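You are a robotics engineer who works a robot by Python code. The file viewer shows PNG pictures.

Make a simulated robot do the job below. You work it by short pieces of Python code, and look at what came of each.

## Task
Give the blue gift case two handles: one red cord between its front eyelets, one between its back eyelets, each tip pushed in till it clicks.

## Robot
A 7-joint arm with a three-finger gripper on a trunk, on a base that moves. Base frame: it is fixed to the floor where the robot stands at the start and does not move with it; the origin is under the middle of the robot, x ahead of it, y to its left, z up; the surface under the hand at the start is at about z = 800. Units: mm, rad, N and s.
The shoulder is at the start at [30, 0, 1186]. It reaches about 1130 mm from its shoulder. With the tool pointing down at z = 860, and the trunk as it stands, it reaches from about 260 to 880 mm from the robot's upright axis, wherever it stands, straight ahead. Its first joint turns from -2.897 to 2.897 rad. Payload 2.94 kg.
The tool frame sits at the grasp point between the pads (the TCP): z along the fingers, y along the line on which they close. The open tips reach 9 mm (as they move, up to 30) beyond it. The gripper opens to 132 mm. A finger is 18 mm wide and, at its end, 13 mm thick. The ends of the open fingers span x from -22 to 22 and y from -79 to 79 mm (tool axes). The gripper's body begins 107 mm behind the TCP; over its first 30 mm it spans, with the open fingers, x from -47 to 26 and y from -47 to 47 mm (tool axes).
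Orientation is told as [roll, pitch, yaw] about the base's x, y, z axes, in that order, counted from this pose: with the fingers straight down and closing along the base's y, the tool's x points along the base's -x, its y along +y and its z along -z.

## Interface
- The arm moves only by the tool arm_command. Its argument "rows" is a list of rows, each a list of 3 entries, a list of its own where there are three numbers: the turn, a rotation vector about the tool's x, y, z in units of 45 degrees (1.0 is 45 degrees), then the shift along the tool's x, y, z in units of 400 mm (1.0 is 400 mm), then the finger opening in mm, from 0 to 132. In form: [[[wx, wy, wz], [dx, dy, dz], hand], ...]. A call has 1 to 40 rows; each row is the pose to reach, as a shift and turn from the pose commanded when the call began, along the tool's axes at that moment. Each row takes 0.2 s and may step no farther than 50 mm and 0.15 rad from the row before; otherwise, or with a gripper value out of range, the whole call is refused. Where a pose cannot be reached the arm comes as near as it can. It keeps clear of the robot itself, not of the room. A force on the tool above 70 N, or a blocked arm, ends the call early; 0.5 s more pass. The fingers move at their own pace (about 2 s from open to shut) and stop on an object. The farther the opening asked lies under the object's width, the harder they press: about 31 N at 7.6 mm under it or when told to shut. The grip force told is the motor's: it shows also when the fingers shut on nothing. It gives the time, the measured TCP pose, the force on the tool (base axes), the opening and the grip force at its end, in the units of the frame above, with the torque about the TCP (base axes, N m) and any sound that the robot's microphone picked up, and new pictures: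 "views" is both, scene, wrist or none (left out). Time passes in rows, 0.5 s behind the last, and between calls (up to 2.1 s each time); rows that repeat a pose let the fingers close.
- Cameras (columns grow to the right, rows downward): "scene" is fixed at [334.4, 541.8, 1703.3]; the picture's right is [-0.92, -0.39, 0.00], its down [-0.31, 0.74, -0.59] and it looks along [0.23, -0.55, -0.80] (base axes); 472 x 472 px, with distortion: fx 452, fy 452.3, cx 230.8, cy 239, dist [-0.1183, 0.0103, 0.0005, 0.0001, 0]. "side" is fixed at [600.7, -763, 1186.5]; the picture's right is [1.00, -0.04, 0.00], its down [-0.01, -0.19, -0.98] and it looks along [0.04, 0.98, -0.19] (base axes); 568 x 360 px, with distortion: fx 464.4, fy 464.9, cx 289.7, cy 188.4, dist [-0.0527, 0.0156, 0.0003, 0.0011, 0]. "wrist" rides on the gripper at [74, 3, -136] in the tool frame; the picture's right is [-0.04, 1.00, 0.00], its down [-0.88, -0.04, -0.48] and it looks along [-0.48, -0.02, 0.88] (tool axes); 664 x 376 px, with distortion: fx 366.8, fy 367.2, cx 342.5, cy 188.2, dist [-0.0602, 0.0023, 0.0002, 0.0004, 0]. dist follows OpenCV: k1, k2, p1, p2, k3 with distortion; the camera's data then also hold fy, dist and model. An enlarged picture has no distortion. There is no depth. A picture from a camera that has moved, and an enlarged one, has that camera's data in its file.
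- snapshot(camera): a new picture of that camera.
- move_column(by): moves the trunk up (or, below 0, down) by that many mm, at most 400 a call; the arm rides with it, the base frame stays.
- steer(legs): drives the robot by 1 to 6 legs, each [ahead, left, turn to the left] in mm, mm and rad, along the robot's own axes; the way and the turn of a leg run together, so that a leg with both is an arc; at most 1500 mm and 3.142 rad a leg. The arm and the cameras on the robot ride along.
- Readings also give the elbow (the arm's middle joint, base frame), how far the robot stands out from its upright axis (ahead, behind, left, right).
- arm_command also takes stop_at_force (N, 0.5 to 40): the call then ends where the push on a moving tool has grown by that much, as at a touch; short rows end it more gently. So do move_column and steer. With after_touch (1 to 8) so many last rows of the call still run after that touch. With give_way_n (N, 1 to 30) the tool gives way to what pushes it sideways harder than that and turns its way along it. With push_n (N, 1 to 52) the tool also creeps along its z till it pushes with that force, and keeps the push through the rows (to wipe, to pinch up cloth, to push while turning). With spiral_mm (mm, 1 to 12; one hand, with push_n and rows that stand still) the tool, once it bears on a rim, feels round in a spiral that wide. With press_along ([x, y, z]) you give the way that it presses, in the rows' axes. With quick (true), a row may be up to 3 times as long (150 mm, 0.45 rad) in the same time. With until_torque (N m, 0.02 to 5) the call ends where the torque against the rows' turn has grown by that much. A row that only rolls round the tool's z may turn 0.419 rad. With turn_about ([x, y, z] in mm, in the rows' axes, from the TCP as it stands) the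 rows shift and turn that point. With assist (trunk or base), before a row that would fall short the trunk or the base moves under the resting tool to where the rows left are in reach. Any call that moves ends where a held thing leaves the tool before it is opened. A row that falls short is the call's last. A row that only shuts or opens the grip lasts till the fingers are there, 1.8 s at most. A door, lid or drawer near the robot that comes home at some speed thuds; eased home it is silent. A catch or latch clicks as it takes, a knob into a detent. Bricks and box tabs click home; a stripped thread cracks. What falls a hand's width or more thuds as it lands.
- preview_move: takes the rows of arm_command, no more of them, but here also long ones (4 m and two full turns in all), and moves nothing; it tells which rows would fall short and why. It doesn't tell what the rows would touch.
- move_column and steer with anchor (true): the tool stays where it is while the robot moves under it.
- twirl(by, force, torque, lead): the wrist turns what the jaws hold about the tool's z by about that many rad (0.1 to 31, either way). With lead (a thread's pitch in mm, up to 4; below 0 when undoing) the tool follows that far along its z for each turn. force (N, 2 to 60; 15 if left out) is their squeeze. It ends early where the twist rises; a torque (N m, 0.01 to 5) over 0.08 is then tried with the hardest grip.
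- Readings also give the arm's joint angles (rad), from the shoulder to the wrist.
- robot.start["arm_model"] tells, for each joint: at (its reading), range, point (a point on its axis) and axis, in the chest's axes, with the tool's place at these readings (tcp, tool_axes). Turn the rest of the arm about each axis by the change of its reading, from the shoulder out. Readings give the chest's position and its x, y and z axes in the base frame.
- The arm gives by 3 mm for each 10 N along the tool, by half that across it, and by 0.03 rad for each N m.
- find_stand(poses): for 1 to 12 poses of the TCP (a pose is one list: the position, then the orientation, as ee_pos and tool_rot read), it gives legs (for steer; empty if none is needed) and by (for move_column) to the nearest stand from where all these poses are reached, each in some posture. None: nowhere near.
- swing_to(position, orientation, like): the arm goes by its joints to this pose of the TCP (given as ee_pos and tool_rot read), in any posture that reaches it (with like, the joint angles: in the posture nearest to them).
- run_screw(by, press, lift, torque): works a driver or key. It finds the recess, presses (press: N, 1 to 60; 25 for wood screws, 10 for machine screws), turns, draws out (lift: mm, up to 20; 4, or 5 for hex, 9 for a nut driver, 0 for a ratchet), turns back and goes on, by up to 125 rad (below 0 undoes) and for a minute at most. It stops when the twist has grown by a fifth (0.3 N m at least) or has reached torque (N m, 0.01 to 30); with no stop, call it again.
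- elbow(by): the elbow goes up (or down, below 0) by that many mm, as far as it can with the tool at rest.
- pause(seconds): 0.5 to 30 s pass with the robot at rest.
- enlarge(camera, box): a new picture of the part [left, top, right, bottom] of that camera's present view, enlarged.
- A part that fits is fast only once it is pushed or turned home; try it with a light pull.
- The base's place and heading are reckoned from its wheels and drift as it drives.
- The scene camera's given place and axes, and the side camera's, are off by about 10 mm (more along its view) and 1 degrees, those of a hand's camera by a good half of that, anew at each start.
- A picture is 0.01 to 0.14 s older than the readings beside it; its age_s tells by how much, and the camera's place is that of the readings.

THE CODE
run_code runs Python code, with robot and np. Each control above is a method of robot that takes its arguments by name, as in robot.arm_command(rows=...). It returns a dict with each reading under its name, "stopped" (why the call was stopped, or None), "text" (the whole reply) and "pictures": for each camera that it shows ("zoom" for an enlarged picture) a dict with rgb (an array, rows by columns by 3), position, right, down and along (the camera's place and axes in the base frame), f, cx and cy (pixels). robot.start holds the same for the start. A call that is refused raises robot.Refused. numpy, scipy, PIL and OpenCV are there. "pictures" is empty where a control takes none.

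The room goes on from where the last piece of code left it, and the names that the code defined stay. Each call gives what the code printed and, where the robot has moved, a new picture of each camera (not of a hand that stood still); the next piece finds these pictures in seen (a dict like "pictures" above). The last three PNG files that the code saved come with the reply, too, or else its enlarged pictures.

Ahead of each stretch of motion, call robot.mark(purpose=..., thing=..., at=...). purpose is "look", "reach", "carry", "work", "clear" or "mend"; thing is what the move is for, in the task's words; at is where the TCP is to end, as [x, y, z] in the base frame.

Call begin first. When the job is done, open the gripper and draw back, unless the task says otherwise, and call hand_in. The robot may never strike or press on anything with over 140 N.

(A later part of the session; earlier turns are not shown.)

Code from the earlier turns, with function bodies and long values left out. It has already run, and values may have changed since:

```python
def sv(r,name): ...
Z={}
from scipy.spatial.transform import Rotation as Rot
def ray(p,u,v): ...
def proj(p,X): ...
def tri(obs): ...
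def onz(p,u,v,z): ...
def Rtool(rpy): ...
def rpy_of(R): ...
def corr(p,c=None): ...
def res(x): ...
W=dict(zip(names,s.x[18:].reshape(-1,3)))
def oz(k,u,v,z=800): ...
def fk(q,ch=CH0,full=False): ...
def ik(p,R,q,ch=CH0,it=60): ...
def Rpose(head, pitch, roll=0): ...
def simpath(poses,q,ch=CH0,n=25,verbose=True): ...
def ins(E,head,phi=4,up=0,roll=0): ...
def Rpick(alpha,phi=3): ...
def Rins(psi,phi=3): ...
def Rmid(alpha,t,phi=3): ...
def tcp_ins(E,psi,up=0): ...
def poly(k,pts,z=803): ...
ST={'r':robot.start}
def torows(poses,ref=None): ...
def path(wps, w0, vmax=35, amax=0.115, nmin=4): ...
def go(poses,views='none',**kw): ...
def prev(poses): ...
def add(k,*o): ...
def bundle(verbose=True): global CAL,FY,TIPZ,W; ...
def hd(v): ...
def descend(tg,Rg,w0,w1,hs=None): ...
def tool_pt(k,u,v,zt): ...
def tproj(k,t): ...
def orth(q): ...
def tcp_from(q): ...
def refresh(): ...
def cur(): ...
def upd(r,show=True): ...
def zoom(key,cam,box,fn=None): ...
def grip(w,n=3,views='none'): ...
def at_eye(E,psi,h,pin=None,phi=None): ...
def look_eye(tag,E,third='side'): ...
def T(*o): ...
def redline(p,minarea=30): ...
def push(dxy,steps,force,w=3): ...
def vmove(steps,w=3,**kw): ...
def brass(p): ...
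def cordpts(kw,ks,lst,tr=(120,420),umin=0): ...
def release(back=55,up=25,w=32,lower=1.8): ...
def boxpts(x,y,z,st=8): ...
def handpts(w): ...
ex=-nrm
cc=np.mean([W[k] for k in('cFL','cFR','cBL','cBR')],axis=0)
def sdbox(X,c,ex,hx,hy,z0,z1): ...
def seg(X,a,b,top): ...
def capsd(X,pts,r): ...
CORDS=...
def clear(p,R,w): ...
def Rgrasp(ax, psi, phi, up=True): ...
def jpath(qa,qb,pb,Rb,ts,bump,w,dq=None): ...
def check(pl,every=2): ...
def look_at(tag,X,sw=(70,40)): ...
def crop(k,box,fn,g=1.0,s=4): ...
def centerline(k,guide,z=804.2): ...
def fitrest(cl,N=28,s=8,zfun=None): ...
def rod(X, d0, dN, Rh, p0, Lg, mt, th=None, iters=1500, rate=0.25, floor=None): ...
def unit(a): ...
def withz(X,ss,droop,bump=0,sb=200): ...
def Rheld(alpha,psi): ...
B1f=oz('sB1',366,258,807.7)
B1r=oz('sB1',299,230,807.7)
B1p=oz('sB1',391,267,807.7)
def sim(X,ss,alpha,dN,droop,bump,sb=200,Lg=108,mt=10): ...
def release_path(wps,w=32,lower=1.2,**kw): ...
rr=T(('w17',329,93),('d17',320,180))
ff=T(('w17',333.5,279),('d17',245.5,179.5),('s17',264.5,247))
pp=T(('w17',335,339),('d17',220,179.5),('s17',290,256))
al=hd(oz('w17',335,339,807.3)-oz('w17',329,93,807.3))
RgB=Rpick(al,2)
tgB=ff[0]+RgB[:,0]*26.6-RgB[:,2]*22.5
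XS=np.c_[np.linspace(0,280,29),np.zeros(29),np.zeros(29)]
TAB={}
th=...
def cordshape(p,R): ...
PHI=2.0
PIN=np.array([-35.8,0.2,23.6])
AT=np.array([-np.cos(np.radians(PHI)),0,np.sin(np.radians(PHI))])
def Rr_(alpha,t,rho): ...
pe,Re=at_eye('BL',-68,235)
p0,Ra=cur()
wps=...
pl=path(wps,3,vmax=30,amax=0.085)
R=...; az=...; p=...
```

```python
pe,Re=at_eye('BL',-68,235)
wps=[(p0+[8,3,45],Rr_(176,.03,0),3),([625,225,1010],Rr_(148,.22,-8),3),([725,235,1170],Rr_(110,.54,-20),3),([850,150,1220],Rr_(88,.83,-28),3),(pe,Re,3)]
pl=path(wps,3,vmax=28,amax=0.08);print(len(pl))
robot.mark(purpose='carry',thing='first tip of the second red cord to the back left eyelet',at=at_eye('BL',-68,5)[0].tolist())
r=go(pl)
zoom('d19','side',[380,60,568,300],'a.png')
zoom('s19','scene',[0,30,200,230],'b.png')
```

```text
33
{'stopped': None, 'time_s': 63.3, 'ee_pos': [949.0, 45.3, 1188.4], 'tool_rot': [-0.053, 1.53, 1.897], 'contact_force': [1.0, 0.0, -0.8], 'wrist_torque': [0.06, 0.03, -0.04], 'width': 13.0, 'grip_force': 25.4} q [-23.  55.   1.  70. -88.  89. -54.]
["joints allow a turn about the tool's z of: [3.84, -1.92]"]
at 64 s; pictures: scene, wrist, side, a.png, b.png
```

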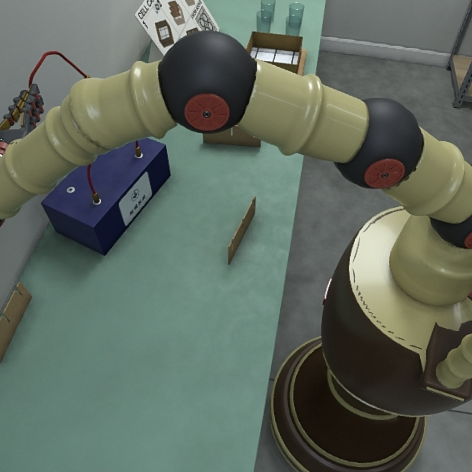

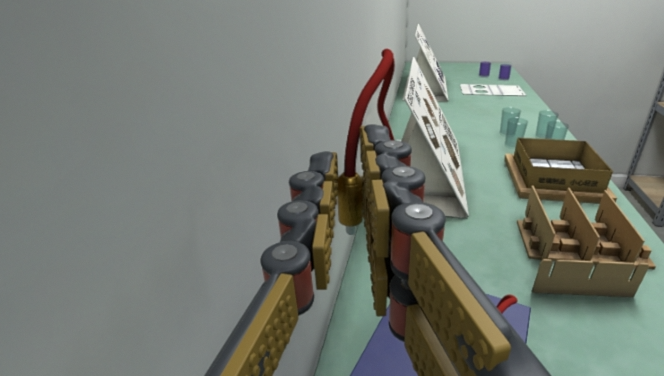

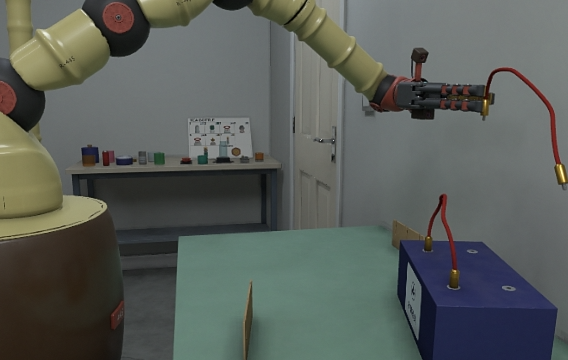

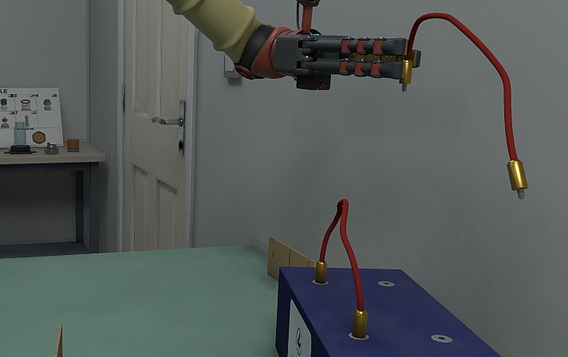

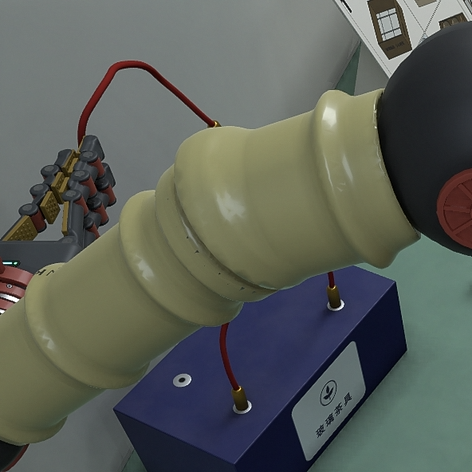

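```python
zoom('d19b','side',[473,140,568,200],'a.png')
zoom('s19b','scene',[50,45,129,124],'b.png')
zoom('w19','wrist',[320,40,480,170],'c.png')
rB=T(('d19',514,161),('s19',215,123));print(rB)
p,R=cur();h0=p+R@PIN;print(h0,hd(rB[0]-h0),np.linalg.norm((rB[0]-h0)[:2]))
o,d=ray(corr(Z['d19']),521.5,199);print([o+d*t for t in(720,740,760)])
```

```text
(array([ 979.21, -164.02, 1096.01]), [2.0, 2.0])
[ 958.12   24.75 1151.42] -83.62807817951604 189.94797937731022
[array([ 987.99, -165.3 , 1059.62]), array([ 998.78, -148.81, 1056.26]), array([1009.58, -132.31, 1052.9 ])]
at 65 s; pictures: a.png, b.png, c.png
```

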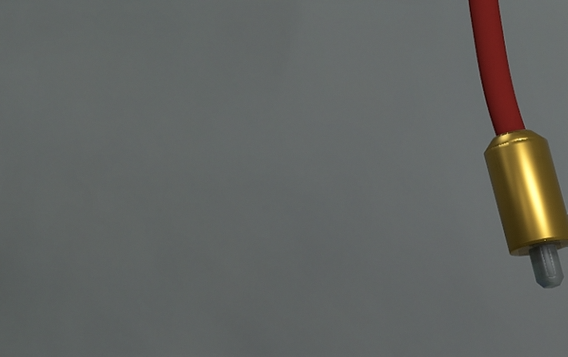

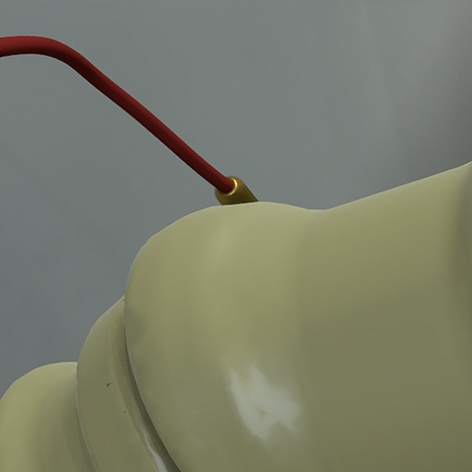

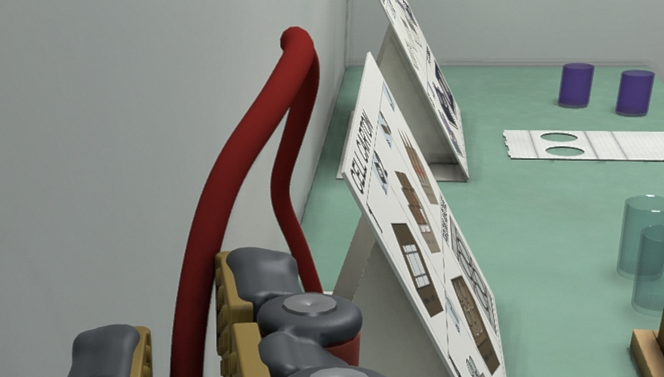

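```python
def at_pin(X,psi):
    R=Rins(psi,PHI);return np.array(X,float)-R@PIN,R,3
E=W['BL']+[0.3,-0.5,0.6]
wps=[at_pin(E+[-20,16,135],-74),at_pin(E+[-24,20,85],-74),at_pin(E+[-14,12,45],-73),at_pin(E+[-2,2,18],-72),at_pin(E+[0,0,7],-72)]
pl=path(wps,3,vmax=13,amax=0.05)
check(pl,4);prev(pl)
robot.mark(purpose='carry',thing='first tip of the second red cord to the back left eyelet',at=wps[-1][0].tolist())
r=go(pl)
look_eye('20','BL')
```

```text
0 [ 949.   46. 1184.] [-23.  56.   1.  69. -88.  90. -55.] 0.000 {}
4 [ 939.   56. 1141.] [-24.  60.   1.  65. -85.  93. -53.] 0.000 {}
8 [ 932.   63. 1093.] [-24.  65.   1.  62. -83.  95. -51.] 0.000 {}
12 [ 927.   68. 1044.] [-25.  69.   2.  60. -83.  95. -48.] 0.000 {'cordA': (39.6, 'fing')}
16 [937.  60. 997.] [-24.  74.   2.  56. -84.  94. -47.] 0.000 {'cordA': (37.8, 'fing')}
20 [950.  48. 962.] [-23.  79.   2.  53. -85.  92. -46.] 0.000 {'case': (21.6, 'fing'), 'cordA': (44.5, 'fing')}
21 [951.  48. 959.] [-23.  79.   2.  52. -85.  92. -46.] 0.000 {'case': (18.5, 'fing')}
22 every row is in reach
{'stopped': None, 'time_s': 70.1, 'ee_pos': [949.2, 48.0, 958.4], 'tool_rot': [-0.005, 1.533, 1.882], 'contact_force': [-0.2, 0.2, -0.4], 'wrist_torque': [0.03, -0.01, 0.0], 'width': 13.0, 'grip_force': 25.8} q [-23.  77.   4.  54. -85.  92. -45.]
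["joints allow a turn about the tool's z of: [3.84, -2.094]"]
tcp [948.9   46.21 958.9 ] pin-eye [-1.39 -1.78  7.59]
w eye [331.65 266.01] pin [350.25 189.67]
d eye [275.83 244.78] pin [275.71 222.95]
s eye [240.37 245.96] pin [240.13 231.51]
at 70 s; pictures: scene, wrist, side, a.png, b.png, c.png
```

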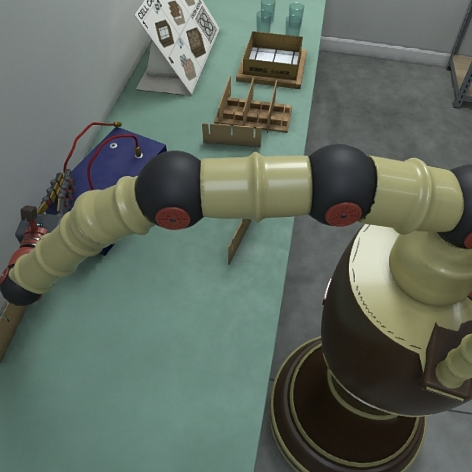

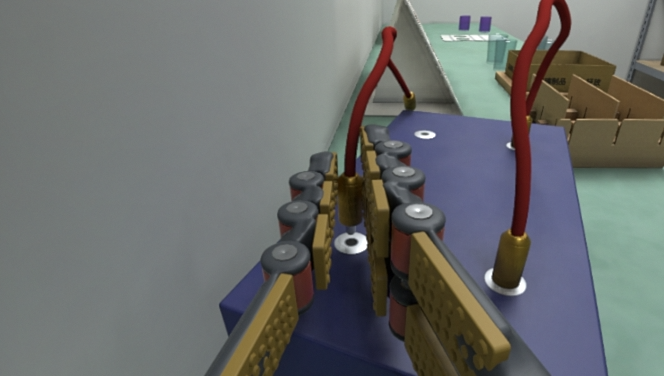

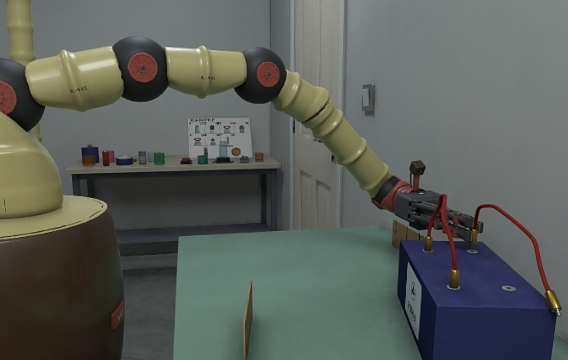

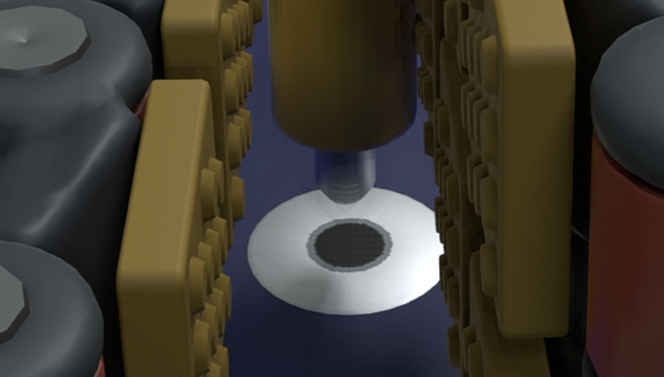

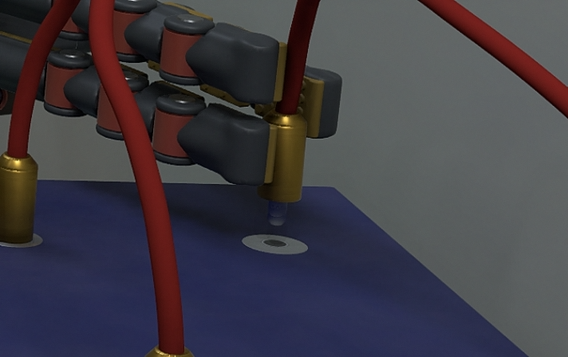

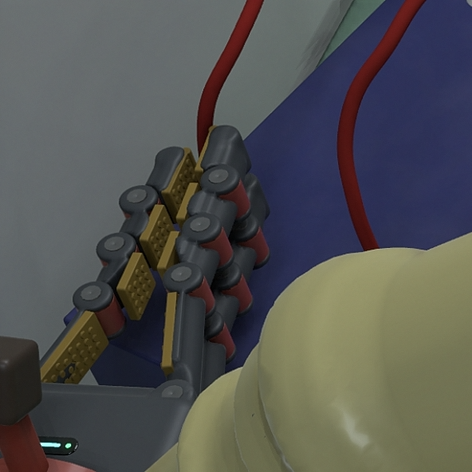

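```python
zoom('d20b','side',[473,270,568,330],'a.png')
zoom('s20b','scene',[75,90,154,169],'b.png')
zoom('w20b','wrist',[360,70,471,133],'c.png')
```

```text
at 70 s; pictures: a.png, b.png, c.png
```

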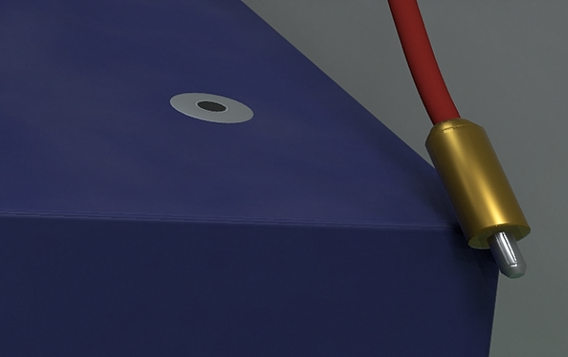

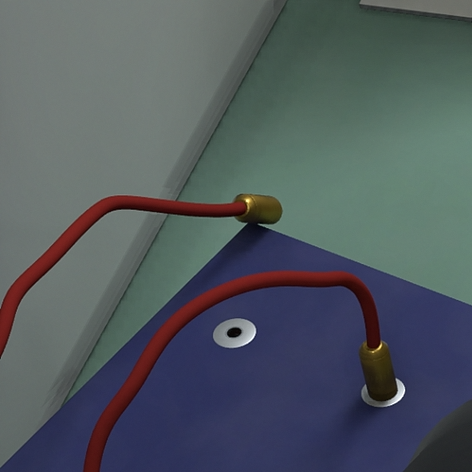

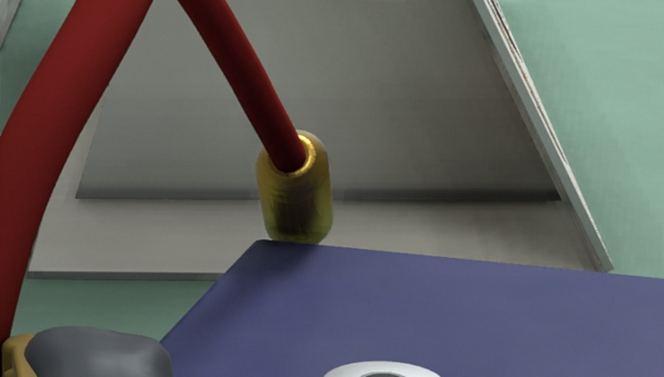

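```python
rB=T(('d20b',446,124),('s20b',243,209),('w20b',291,155));fB=T(('d20b',499,234),('s20b',275,211));print(rB,fB)
e,ee=T(('w20',349.5,245),('d20',274.3,243));pt,pe_=T(('w20',345.5,195),('d20',277,225));print(e,ee,pt,pe_,pt-e)
p,R=cur();PIN=R.T@(pt-p);print(PIN);E=e.copy();psi0=hd(R[:,2]);print(psi0)
wps=[at_pin(E+[0,0,5.5],-75.5),at_pin(E+[0,0,4],-79)]
pl=path(wps,3,amax=0.03);check(pl,3)
prev(pl+[at_pin(E+[0,0,-13],-79),(wps[-1][0]-wps[-1][1][:,2]*25+[0,0,12],wps[-1][1],30)])
```

```text
(array([ 963.36, -197.44,  933.81]), [0.7, 0.2, 0.6]) (array([ 963.93, -218.8 ,  916.91]), [1.1, 1.1])
[955.77  24.97 915.89] [0.1, 0.1] [956.07  25.   921.59] [0.0, 0.0] [0.31 0.02 5.7 ]
[-36.46  -0.24  23.75]
-71.84396475512176
0 [949.  46. 959.] [-23.  78.   3.  52. -85.  92. -46.] 0.000 {'case': (18.5, 'fing'), 'cordA': (43.1, 'fing')}
3 [950.  47. 959.] [-23.  82.   1.  47. -83.  95. -50.] 0.000 {'case': (18.3, 'fing'), 'cordA': (44.0, 'fing')}
6 [951.  47. 957.] [-22.  86.  -1.  41. -82.  98. -53.] 0.000 {'case': (17.0, 'fing')}
7 [951.  47. 957.] [-22.  86.  -1.  41. -82.  98. -53.] 0.000 {'case': (16.8, 'fing'), 'wall': (44.7, 'body')}
10 every row is in reach
at 70 s; pictures: scene, wrist, side
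```

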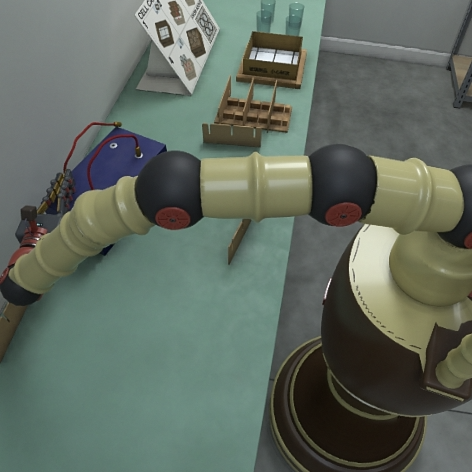

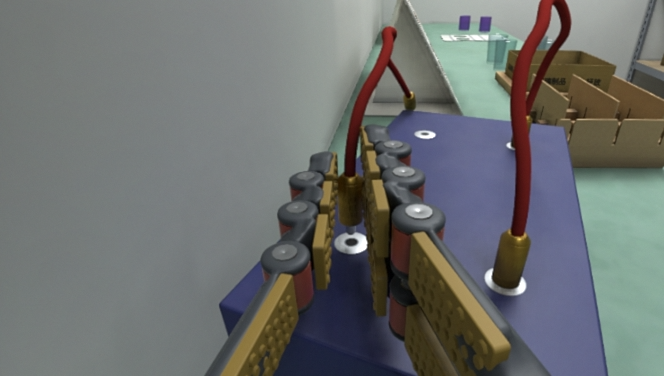

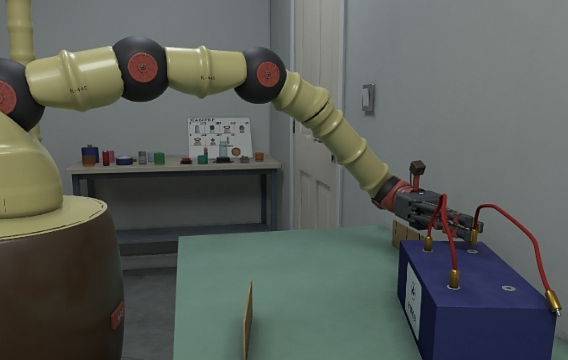

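```python
robot.mark(purpose='carry',thing='first tip of the second red cord to the back left eyelet',at=wps[-1][0].tolist())
r=go(pl)
W['BL']=E.copy()
look_eye('21','BL')
zoom('d21b','side',[473,270,568,330],'c.png')
```

```text
{'stopped': None, 'time_s': 72.0, 'ee_pos': [952.4, 49.7, 956.9], 'tool_rot': [-0.03, 1.534, 1.733], 'contact_force': [-0.1, 0.2, -0.1], 'wrist_torque': [-0.01, -0.04, 0.0], 'width': 13.0, 'grip_force': 25.7} q [-22.  85.  -1.  41. -81.  98. -53.]
["joints allow a turn about the tool's z of: [4.014, -1.92]"]
tcp [954.45  48.07 956.33] pin-eye [3.25 1.19 3.12]
w eye [329.9  265.74] pin [291.27 242.77]
d eye [280.6  242.85] pin [290.17 231.8 ]
s eye [244.46 247.51] pin [233.91 242.27]
at 72 s; pictures: scene, wrist, side, a.png, b.png, c.png
```

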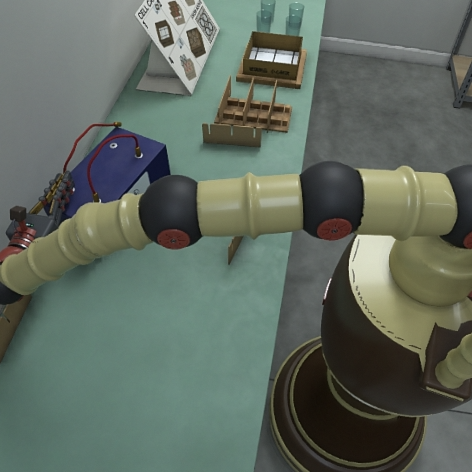

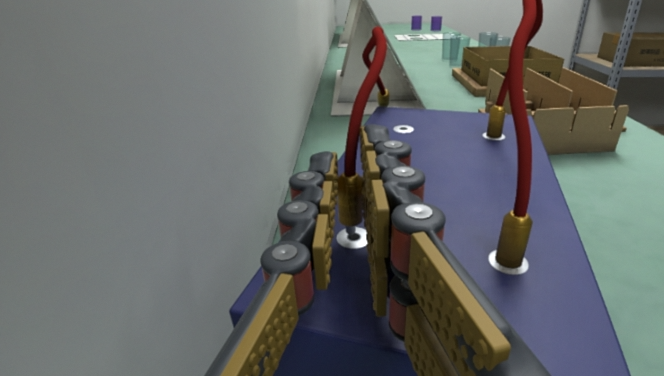

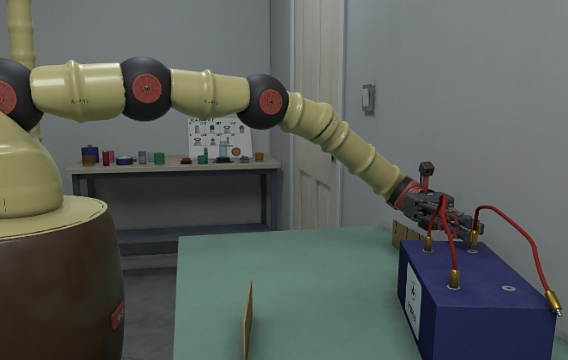

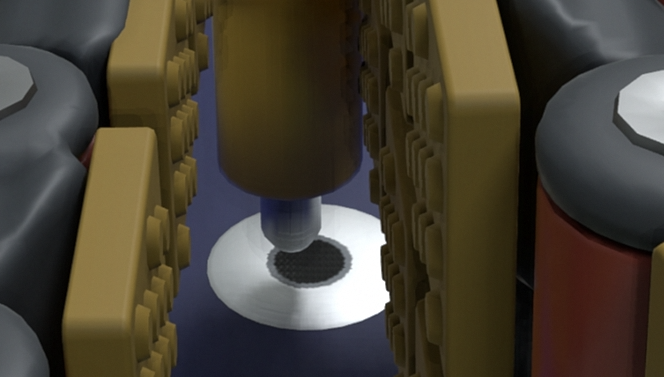

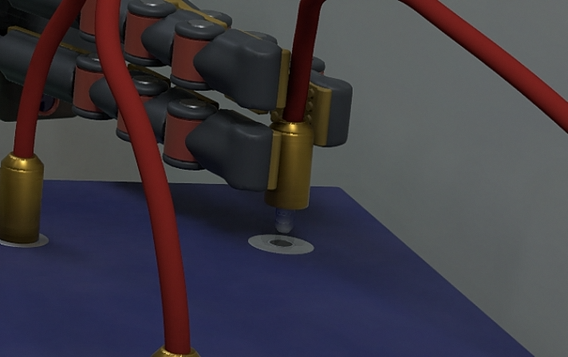

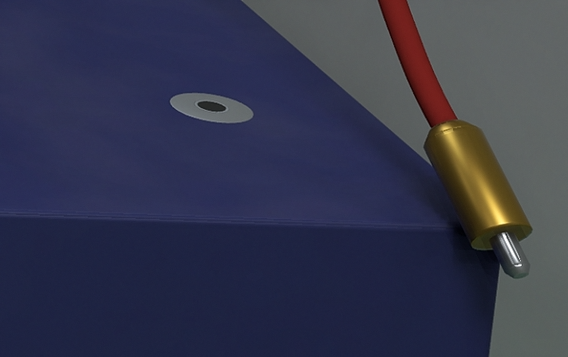

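```python
e,ee=T(('w21',309.5,262),('d21',280.7,243));pt,pe_=T(('w21',292,243),('d21',284,233));print(e,ee,pt,pe_,pt-e)
d=pt-e;p,R=cur()
robot.mark(purpose='work',thing='push the first tip of the second cord into the back left eyelet',at=(p-d+[0,0,-9.3]).tolist())
h=d[2]
steps=[0.3,0.8]+list(h+np.array([-.8,.7,2.2,3.7,5.2,6.5,7.5,8.5,9.5,10.5,11.5,12.5,13.2]))
r=push(-d[:2],steps,20)
look_eye('22','BL')
zoom('d22b','side',[473,270,568,330],'c.png')
```

```text
[956.85  25.54 915.99] [0.8, 0.8] [958.16  26.69 918.83] [0.9, 0.9] [1.31 1.15 2.83]
{'stopped': None, 'time_s': 75.3, 'ee_pos': [953.1, 48.4, 944.1], 'tool_rot': [-0.119, 1.539, 1.645], 'contact_force': [0.1, -0.3, 8.3], 'wrist_torque': [-0.13, 0.0, -0.01], 'width': 13.0, 'grip_force': 25.5} q [-22.  87.  -1.  40. -82.  98. -53.]
["joints allow a turn about the tool's z of: [4.014, -1.92]", 'heard: snap']
tcp [951.71  48.34 945.22] pin-eye [ 0.71  1.17 -7.8 ]
w eye [328.95 271.84] pin [321.34 350.56]
d eye [280.6  242.85] pin [279.32 265.87]
s eye [244.46 247.51] pin [247.05 261.59]
at 75 s; pictures: scene, wrist, side, a.png, b.png, c.png
```

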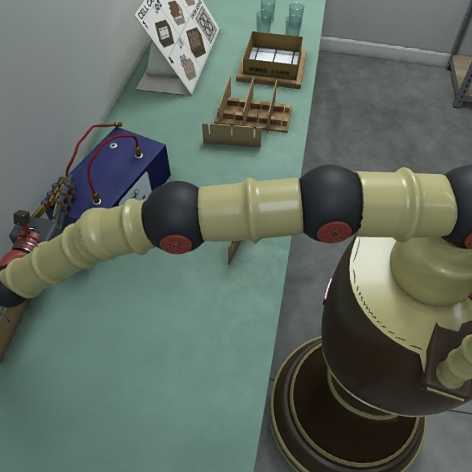

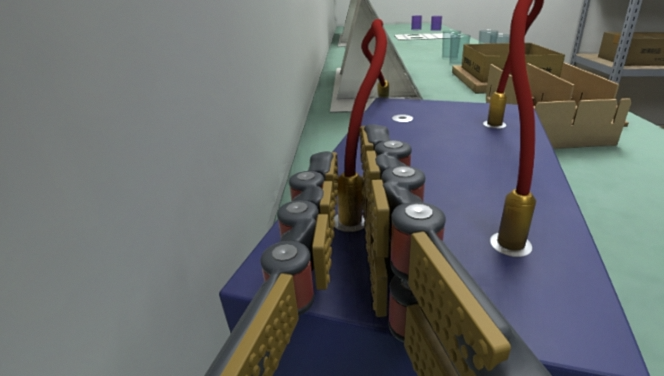

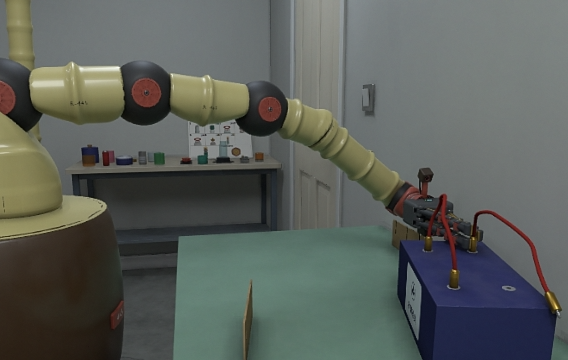

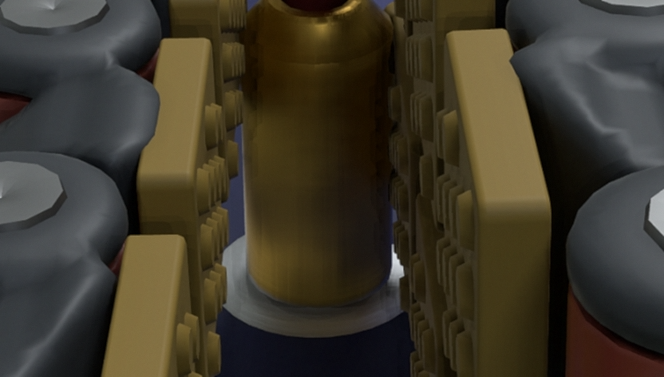

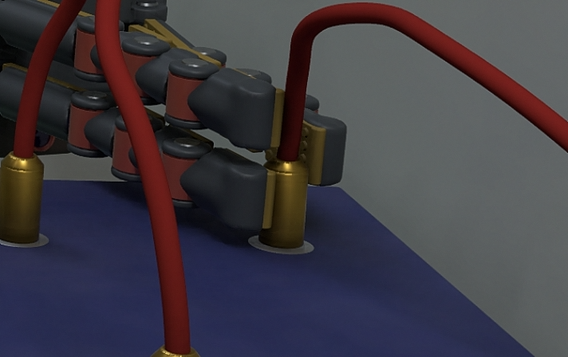

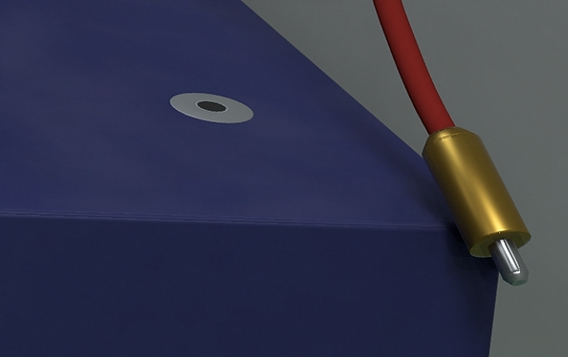

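```python
p,R=cur()
robot.mark(purpose='work',thing='light pull on the tip in the back left eyelet',at=(p+[0,0,1]).tolist())
r=vmove([1.8,3.6,4.8,5.5,5.5,5.5])
print(cur()[0])
zoom('d23b','side',[473,270,568,330],'a.png')
zoom('s23b','scene',[75,90,154,169],'b.png')
zoom('d23c','side',[400,170,568,330],'c.png')
zoom('w23b','wrist',[340,60,451,123])
```

```text
{'stopped': None, 'time_s': 76.6, 'ee_pos': [953.1, 48.2, 944.0], 'tool_rot': [-0.074, 1.533, 1.691], 'contact_force': [3.1, -0.9, -0.2], 'wrist_torque': [0.06, -0.06, 0.07], 'width': 13.0, 'grip_force': 26.0} q [-22.  86.  -1.  41. -81.  98. -52.]
['mean force: [2.36, 0.11, -0.85]', "joints allow a turn about the tool's z of: [4.014, -1.92]"]
[952.12  47.53 944.16]
at 77 s; pictures: scene, wrist, side, a.png, b.png, c.png
```

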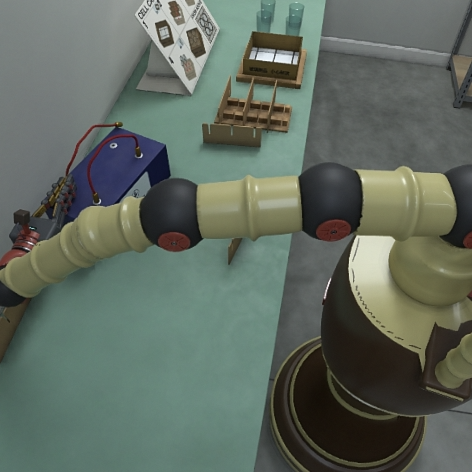

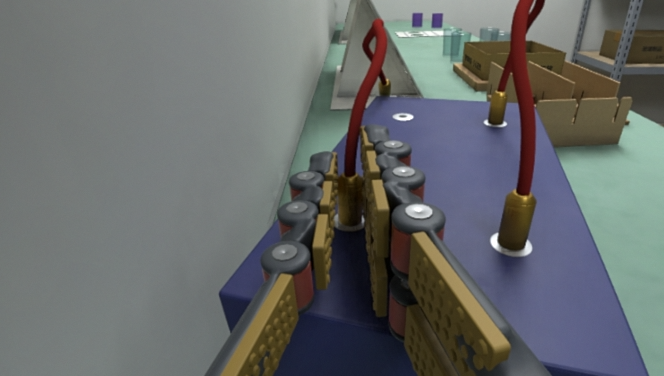

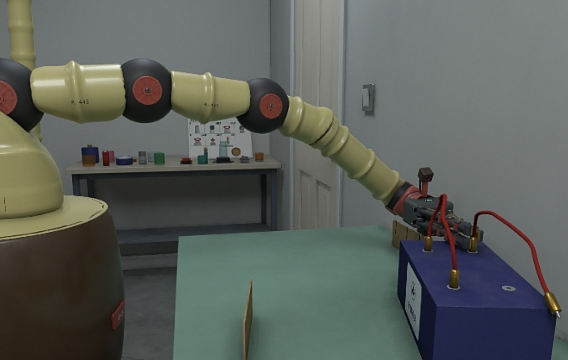

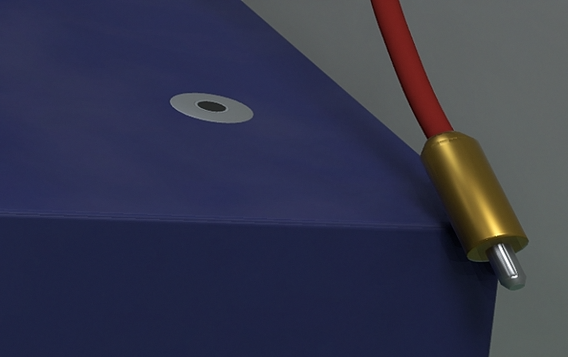

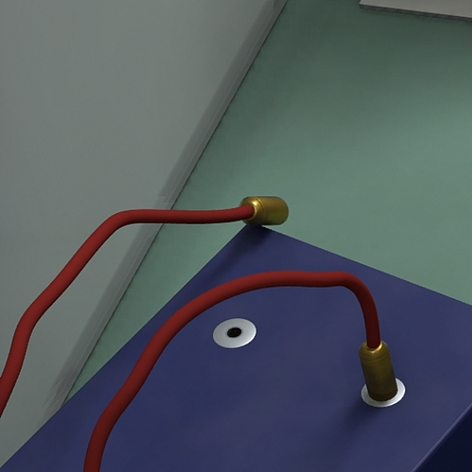

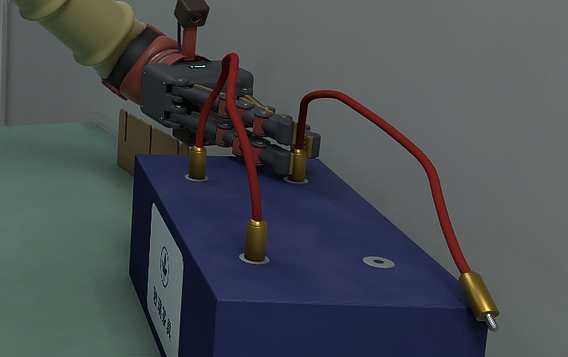

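```python
r=vmove([1.3,2.5,2.5,2.5])
print(cur()[0])
q=dict(robot.start['pictures']['side'],cam='side');u,v=proj(corr(q),W['BL']+[0,0,6])
zoom('d24','side',[u-47,v-38,u+48,v+22],'a.png')
```

```text
{'stopped': None, 'time_s': 77.7, 'ee_pos': [952.7, 46.9, 946.2], 'tool_rot': [0.006, 1.53, 1.767], 'contact_force': [-0.1, -1.3, -8.3], 'wrist_torque': [0.14, 0.04, -0.02], 'width': 13.0, 'grip_force': 26.1} q [-22.  86.  -1.  41. -81.  98. -52.]
['mean force: [0.86, -1.37, -8.28]', "joints allow a turn about the tool's z of: [4.014, -1.92]"]
[952.29  47.55 946.24]
at 78 s; pictures: scene, wrist, side, a.png
```

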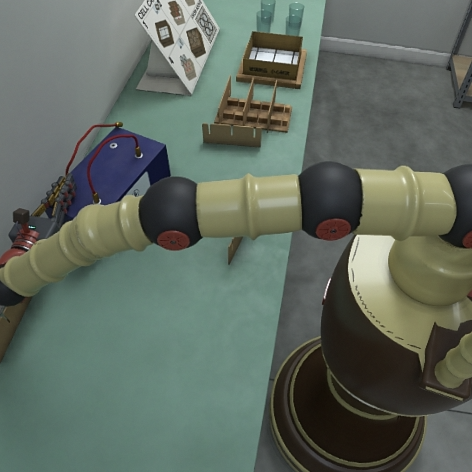

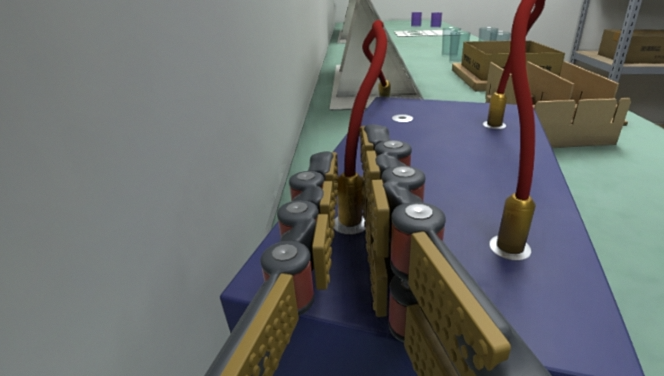

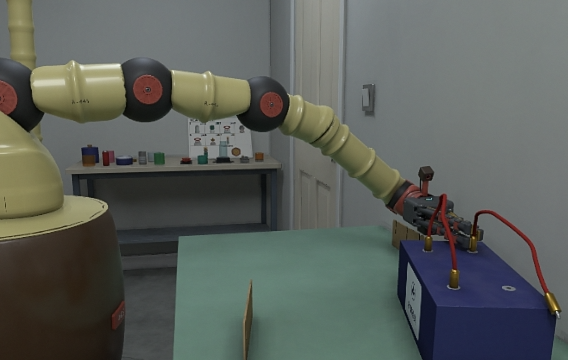

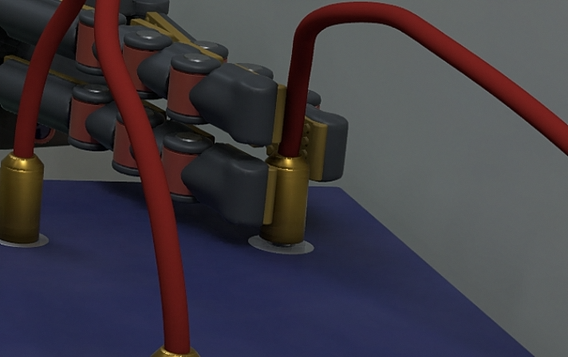

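```python
p0,Ra=cur();p0=p0-[0,0,3.3]
tgt=p0-Ra[:,2]*26+[-5,0,14]
ST['pose']=(p0,Ra);tail=path([(tgt,Ra,32)],32,vmax=18);ST['pose']=(p0+[0,0,3.3],Ra)
pl=[(p0+[0,0,1.2],Ra,3),(p0,Ra,3),(p0,Ra,32),(p0,Ra,32)]+tail
prev(pl)
robot.mark(purpose='clear',thing='tip seated in the back left eyelet',at=tgt.tolist())
r=go(pl)
zoom('d25b','side',[473,270,568,330],'a.png')
zoom('s25b','scene',[75,90,154,169],'b.png')
zoom('w25b','wrist',[325,60,436,123],'c.png')
```

```text
9 every row is in reach
{'stopped': None, 'time_s': 80.5, 'ee_pos': [942.1, 73.2, 959.9], 'tool_rot': [-0.023, 1.532, 1.739], 'contact_force': [0.4, -0.7, -0.6], 'wrist_torque': [0.0, 0.02, 0.01], 'width': 32.6, 'grip_force': 0.1} q [-24.  85.  -0.  42. -80.  99. -52.]
["joints allow a turn about the tool's z of: [4.014, -1.92]"]
at 80 s; pictures: scene, wrist, side, a.png, b.png, c.png
```

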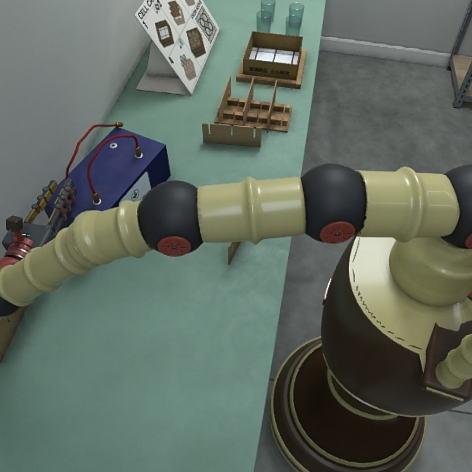

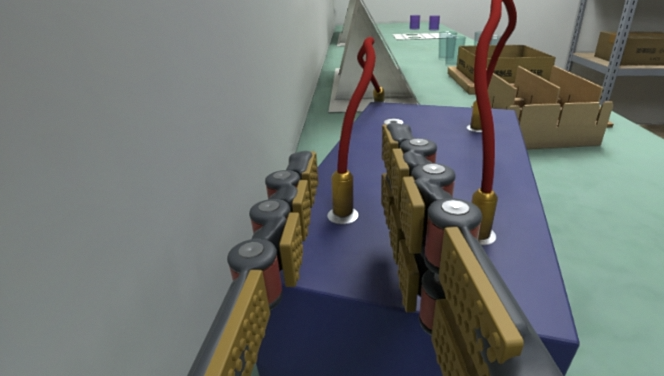

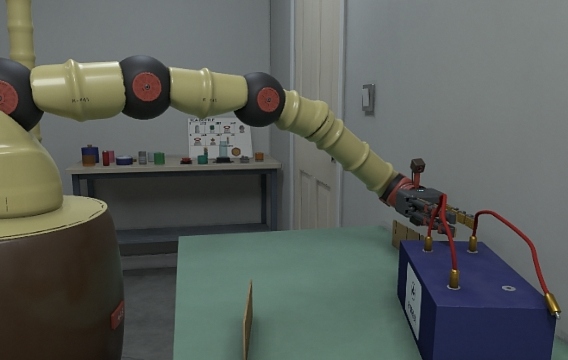

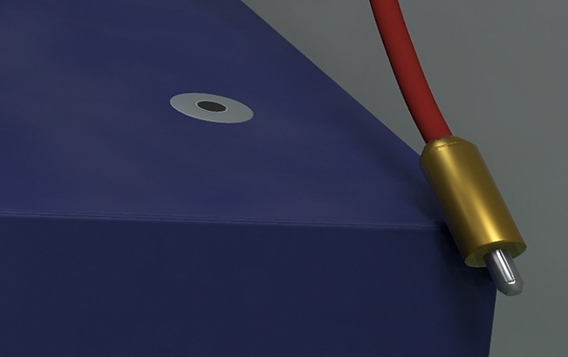

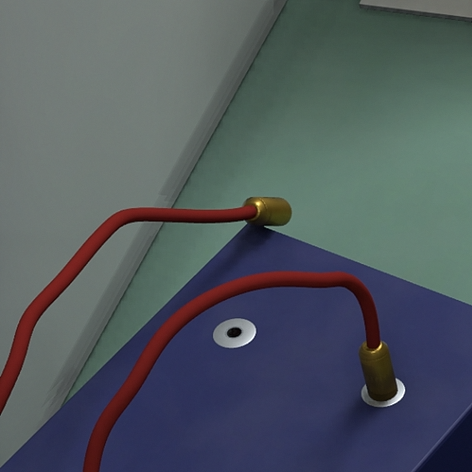

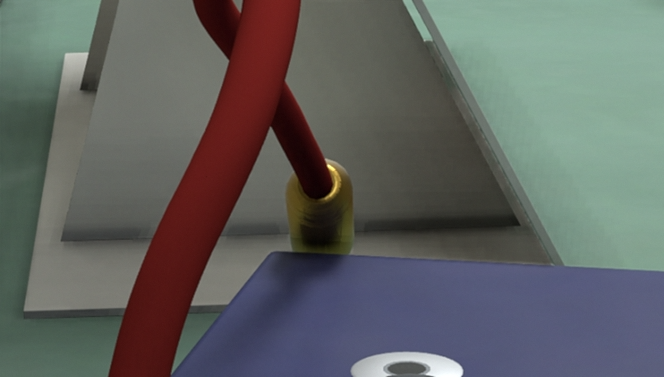

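```python
rB=T(('d25b',440,142),('s25b',253,212),('w25b',317,182));fB=T(('d25b',496,252),('s25b',283,213));print(rB,fB)
axB=fB[0]-rB[0];print(np.linalg.norm(axB));axB/=np.linalg.norm(axB);print(axB)
zoom('d25c','side',[400,170,568,330]);zoom('s25c','scene',[50,100,150,200])
cordpts('s25b','d25c',[(220,215),(170,215),(125,216),(95,243),(60,283),(30,315),(10,380)],(1050,1350),310)
ch=np.array(ST['r']['chest position']);print(ch)
def Rgr2(ax,roll,phi):
    # in the vertical plane of the sleeve, then rolled about it
    psi=hd(-ax);return Rot.from_rotvec(ax*np.radians(roll)).as_matrix()@Rgrasp(ax,psi,phi)
def facept(phi,z1=22.5,L=20): return np.array([-6.5,0,z1])+L*np.array([-np.cos(np.radians(phi)),0,np.sin(np.radians(phi))])
for phi in(8,16,22):
  for roll in(0,8,14,20):
    R=Rgr2(axB,roll,phi);p=fB[0]-R@facept(phi)
    q,e_=ik(p,R,np.radians([25,50,20,40,30,60,70]),ch,300)
    print(phi,roll,p.round(0),'wrist',(p-268*R[:,2]).round(0),np.degrees(q).round(0),'%.3f'%e_,clear(p,R,24))
```

```text
(array([ 961.17, -200.27,  930.98]), [0.2, 0.8, 0.7]) (array([ 961.92, -221.59,  914.08]), [1.0, 1.0])
27.220928193903628
[ 0.03 -0.78 -0.62]
(220, 215) (array([ 958.58, -176.24,  948.41]), array([ 966.72, -185.53,  938.64]))
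(170, 215) (array([ 916.27,  -99.3 , 1021.6 ]), array([ 970.04, -158.06,  959.1 ]))
(125, 216) (array([ 944.42, -104.46, 1008.39]), array([ 975.42, -137.03,  973.35]))
(95, 243) (array([ 946.94,  -85.99, 1008.28]), array([ 984.51, -124.17,  965.98]))
(60, 283) (array([ 944.75,  -58.33, 1010.74]), array([ 996.6 , -108.88,  952.37]))
(30, 315) (array([ 948.39,  -40.91, 1007.47]), array([1006.29,  -95.38,  942.36]))
(10, 380) (array([943.8 , -14.79, 997.43]), array([1025.48,  -88.72,  903.54]))
[ 127.1    5.  1185.1]
8 0 [ 962. -212.  949.] wrist [ 966. -347. 1180.] [23. 83. -7. 25. 27. 92. 62.] 0.075 {'case': (2.0, 'fing')}
8 8 [ 959. -212.  949.] wrist [ 926. -347. 1178.] [24. 72.  9. 24. 31. 82. 61.] 0.000 {'case': (2.1, 'fing')}
8 14 [ 956. -211.  949.] wrist [ 897. -344. 1174.] [25. 62. 18. 33. 35. 72. 56.] 0.000 {'case': (0.1, 'fing')}
8 20 [ 954. -211.  948.] wrist [ 868. -340. 1167.] [26. 54. 24. 40. 40. 63. 52.] 0.000 {'case': (-1.7, 'fing')}
16 0 [ 961. -208.  950.] wrist [ 965. -311. 1198.] [ 21.  92. -12.  12.  21.  96.  67.] 0.016 {'case': (2.8, 'fing')}
16 8 [ 959. -208.  950.] wrist [ 926. -310. 1195.] [22. 65. 14. 30. 24. 75. 63.] 0.000 {'case': (2.0, 'fing')}
16 14 [ 957. -208.  949.] wrist [ 898. -308. 1191.] [23. 56. 20. 38. 28. 65. 60.] 0.000 {'case': (0.1, 'fing')}
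16 20 [ 955. -208.  949.] wrist [ 870. -303. 1184.] [23. 50. 26. 43. 33. 56. 57.] 0.000 {'case': (-1.8, 'fing')}
22 0 [ 961. -206.  950.] wrist [ 964. -282. 1207.] [19. 77.  3. 20. 15. 87. 67.] 0.000 {'case': (3.4, 'fing')}
22 8 [ 959. -206.  950.] wrist [ 927. -281. 1205.] [20. 61. 16. 34. 19. 70. 65.] 0.000 {'case': (2.0, 'fing')}
22 14 [ 957. -206.  949.] wrist [ 899. -279. 1201.] [21. 53. 21. 40. 22. 61. 64.] 0.000 {'case': (0.1, 'fing')}
22 20 [ 955. -206.  949.] wrist [ 872. -275. 1194.] [21. 47. 26. 45. 27. 52. 62.] 0.000 {'case': (-1.7, 'fing')}
at 80 s; pictures: 206_zoom.png, 207_zoom.png
```

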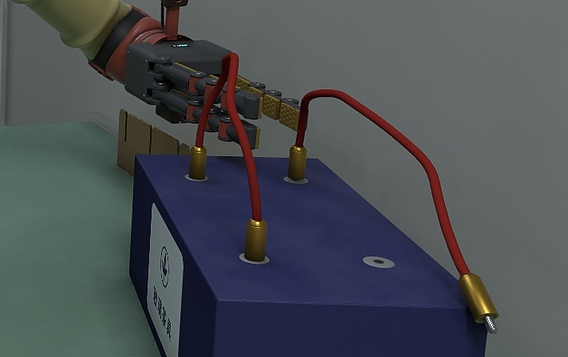

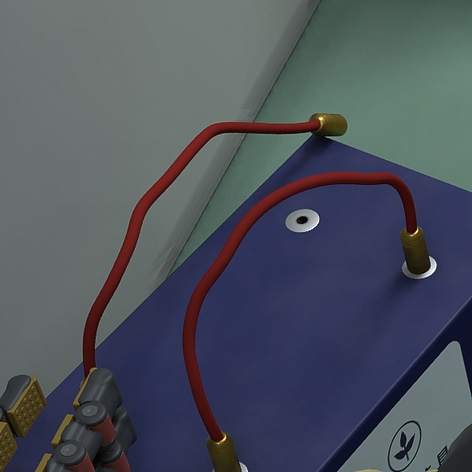

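```python
CORDS['B']=[W['BL'],W['BL']+[0,0,45],[950,12,990],[950,-20,1002],[955,-60,1000],[962,-122,990],[968,-160,962],rB[0]]
PHI4=17;RgC=Rgr2(axB,9,PHI4);pgC=fB[0]-RgC@facept(PHI4);ppre=pgC-RgC[:,2]*42
p0,Ra=cur()
wps=[([915,100,1030],Rmid(98,.72,2),32),([872,50,1095],Rmid(55,.25,2),32),([875,-90,1100],Rmid(-20,.05,2),30),([925,-200,1055],Rmid(-80,.16,2),30),(ppre,RgC,30)]
pl=path(wps,32,vmax=35,amax=0.135)
check(pl);print(len(pl))
Ri=Rins(62,PHI4);PIN4=facept(PHI4)+9.5*np.array([-np.cos(np.radians(PHI4)),0,np.sin(np.radians(PHI4))]);pi_=W['BR']-Ri@PIN4
print(clear(pi_+[0,0,-9],Ri,13))
prev(pl[1::2]+[(ppre,RgC,30),(pgC,RgC,24),(pgC+[-3,10,35],RgC,24),(pi_+[0,0,20],Ri,24),(pi_+[0,0,-13],Ri,24)])
```

```text
0 [940.  77. 968.] [-25.  84.  -0.  42. -78.  98. -53.] 0.000 {'case': (27.7, 'fing'), 'cordA': (36.3, 'fing'), 'cordB': (25.0, 'fing')}
2 [ 926.   94. 1006.] [-25.  72.   1.  51. -67.  93. -53.] 0.000 {'cordA': (41.4, 'fing')}
4 [ 911.  100. 1037.] [-24.  64.  -0.  56. -55.  88. -56.] 0.000 {}
6 [ 897.   93. 1060.] [-21.  60.  -2.  57. -43.  87. -56.] 0.000 {}
8 [ 884.   79. 1078.] [-17.  57.  -3.  57. -31.  87. -54.] 0.000 {'wall': (44.4, 'wrist')}
10 [ 874.   63. 1091.] [-12.  55.  -3.  58. -21.  88. -49.] 0.000 {}
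12 [ 872.   46. 1095.] [ -8.  53.  -4.  58. -13.  86. -41.] 0.000 {}
14 [ 872.   24. 1097.] [ -4.  50.  -3.  61.  -6.  83. -32.] 0.000 {'cordA': (42.6, 'fing')}
16 [ 873.   -3. 1098.] [ -0.  48.  -2.  64.  -2.  78. -23.] 0.000 {'cordA': (37.3, 'fing')}
18 [ 873.  -33. 1099.] [  3.  45.  -1.  67.   0.  74. -13.] 0.000 {'cordA': (37.5, 'fing')}
20 [ 874.  -63. 1100.] [ 6. 44. -1. 69.  1. 71. -1.] 0.000 {'cordA': (38.1, 'fing')}
22 [ 875.  -91. 1100.] [ 8. 44. -1. 68.  1. 71. 13.] 0.000 {'cordA': (44.8, 'fing')}
24 [ 880. -119. 1097.] [10. 47. -2. 65. -0. 74. 27.] 0.000 {}
26 [ 892. -147. 1088.] [12. 53. -3. 58.  1. 78. 40.] 0.000 {}
28 [ 907. -174. 1075.] [15. 59. -5. 50.  4. 83. 51.] 0.000 {}
30 [ 924. -199. 1056.] [18. 64. -6. 45. 10. 83. 59.] 0.000 {}
32 [ 943. -216. 1014.] [22. 66. -4. 45. 19. 77. 62.] 0.000 {'cordB': (39.9, 'fing')}
34 [ 953. -223.  988.] [23. 67. -3. 45. 24. 73. 62.] 0.000 {'case': (42.2, 'fing'), 'cordB': (26.0, 'fing')}
35
{'case': (3.6, 'fing'), 'cordB': (7.1, 'fing')}
22 would fall short: row 16 (row 16: the arm is stretched; short by 40.0 mm and 5.812 rad; another posture of the arm reaches the last pose; with assist the robot looks for a place from which the rows are in reach)
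at 80 s; pictures: scene, wrist, side
```

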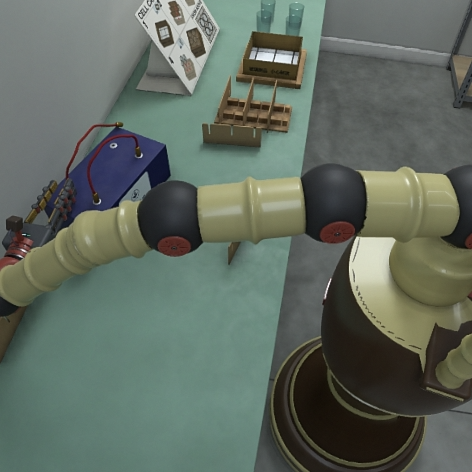

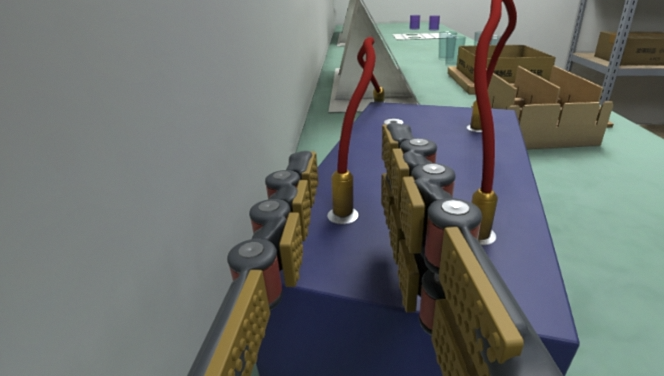

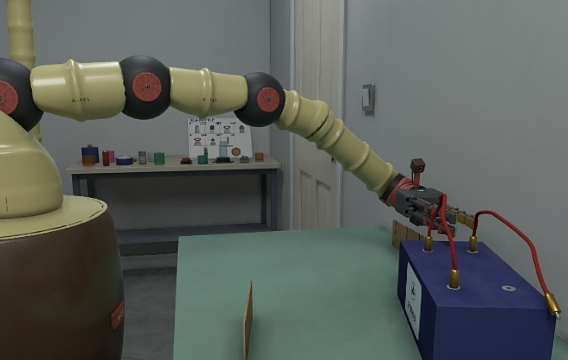

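```python
def torows(poses,ref=None):
    p0,Ra=ref or cur();rows=[];last=np.zeros(3)
    for p,R,w in poses:
        rv=Rot.from_matrix(Ra.T@R).as_rotvec();n=np.linalg.norm(rv)
        if n>1e-6:
            alt=rv*(1-2*np.pi/n)
            if np.linalg.norm(alt-last)<np.linalg.norm(rv-last): rv=alt
        last=rv;rows.append([(rv/(np.pi/4)).tolist(),(Ra.T@(np.array(p)-p0)/400).tolist(),float(w)])
    return rows
wps=[([905,105,1030],Rmid(99,.72,2),32),([858,55,1095],Rmid(57,.25,2),32),([868,-90,1102],Rmid(-20,.05,2),30),([922,-200,1055],Rmid(-80,.16,2),30),(ppre,RgC,30)]
pl=path(wps,32,vmax=35,amax=0.135)
rv=np.array([r_[0] for r_ in torows(pl)])*np.pi/4;print(np.linalg.norm(rv,axis=1).round(2),np.linalg.norm(np.diff(rv,axis=0),axis=1).max())
check(pl,4)
prev(pl+[(pgC,RgC,24),(pgC+[-3,10,35],RgC,24),(pi_+[0,0,20],Ri,24),(pi_+[0,0,-13],Ri,24)])
```

```text
[0.04 0.13 0.26 0.39 0.51 0.63 0.75 0.87 0.99 1.11 1.23 1.34 1.45 1.56
 1.66 1.76 1.86 1.96 2.05 2.14 2.23 2.32 2.4  2.49 2.58 2.66 2.75 2.84
 2.94 3.04 3.14 3.25 3.33 3.39 3.42] 0.17114364337531465
0 [939.  78. 968.] [-25.  83.  -0.  43. -78.  98. -53.] 0.000 {'case': (27.8, 'fing'), 'cordA': (35.6, 'fing'), 'cordB': (25.5, 'fing')}
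4 [ 900.  105. 1037.] [-25.  62.   1.  59. -55.  86. -54.] 0.000 {}
8 [ 869.   84. 1079.] [-17.  53.  -1.  62. -31.  85. -53.] 0.000 {}
12 [ 858.   49. 1096.] [ -8.  50.  -2.  63. -12.  84. -41.] 0.000 {}
16 [ 860.   -1. 1100.] [ -0.  45.  -1.  67.  -2.  76. -24.] 0.000 {'cordA': (40.3, 'fing')}
20 [ 865.  -62. 1102.] [ 6. 42. -0. 70.  1. 70. -1.] 0.000 {'cordA': (39.6, 'fing')}
24 [ 875. -118. 1099.] [10. 46. -1. 66. -0. 73. 27.] 0.000 {}
28 [ 903. -174. 1076.] [15. 58. -5. 52.  4. 82. 51.] 0.000 {}
32 [ 942. -216. 1014.] [22. 66. -4. 45. 19. 77. 62.] 0.000 {'cordB': (40.0, 'fing')}
34 [ 953. -223.  988.] [23. 67. -3. 45. 24. 73. 62.] 0.000 {'case': (42.2, 'fing'), 'cordB': (26.0, 'fing')}
39 every row is in reach
at 80 s; pictures: scene, wrist, side
```

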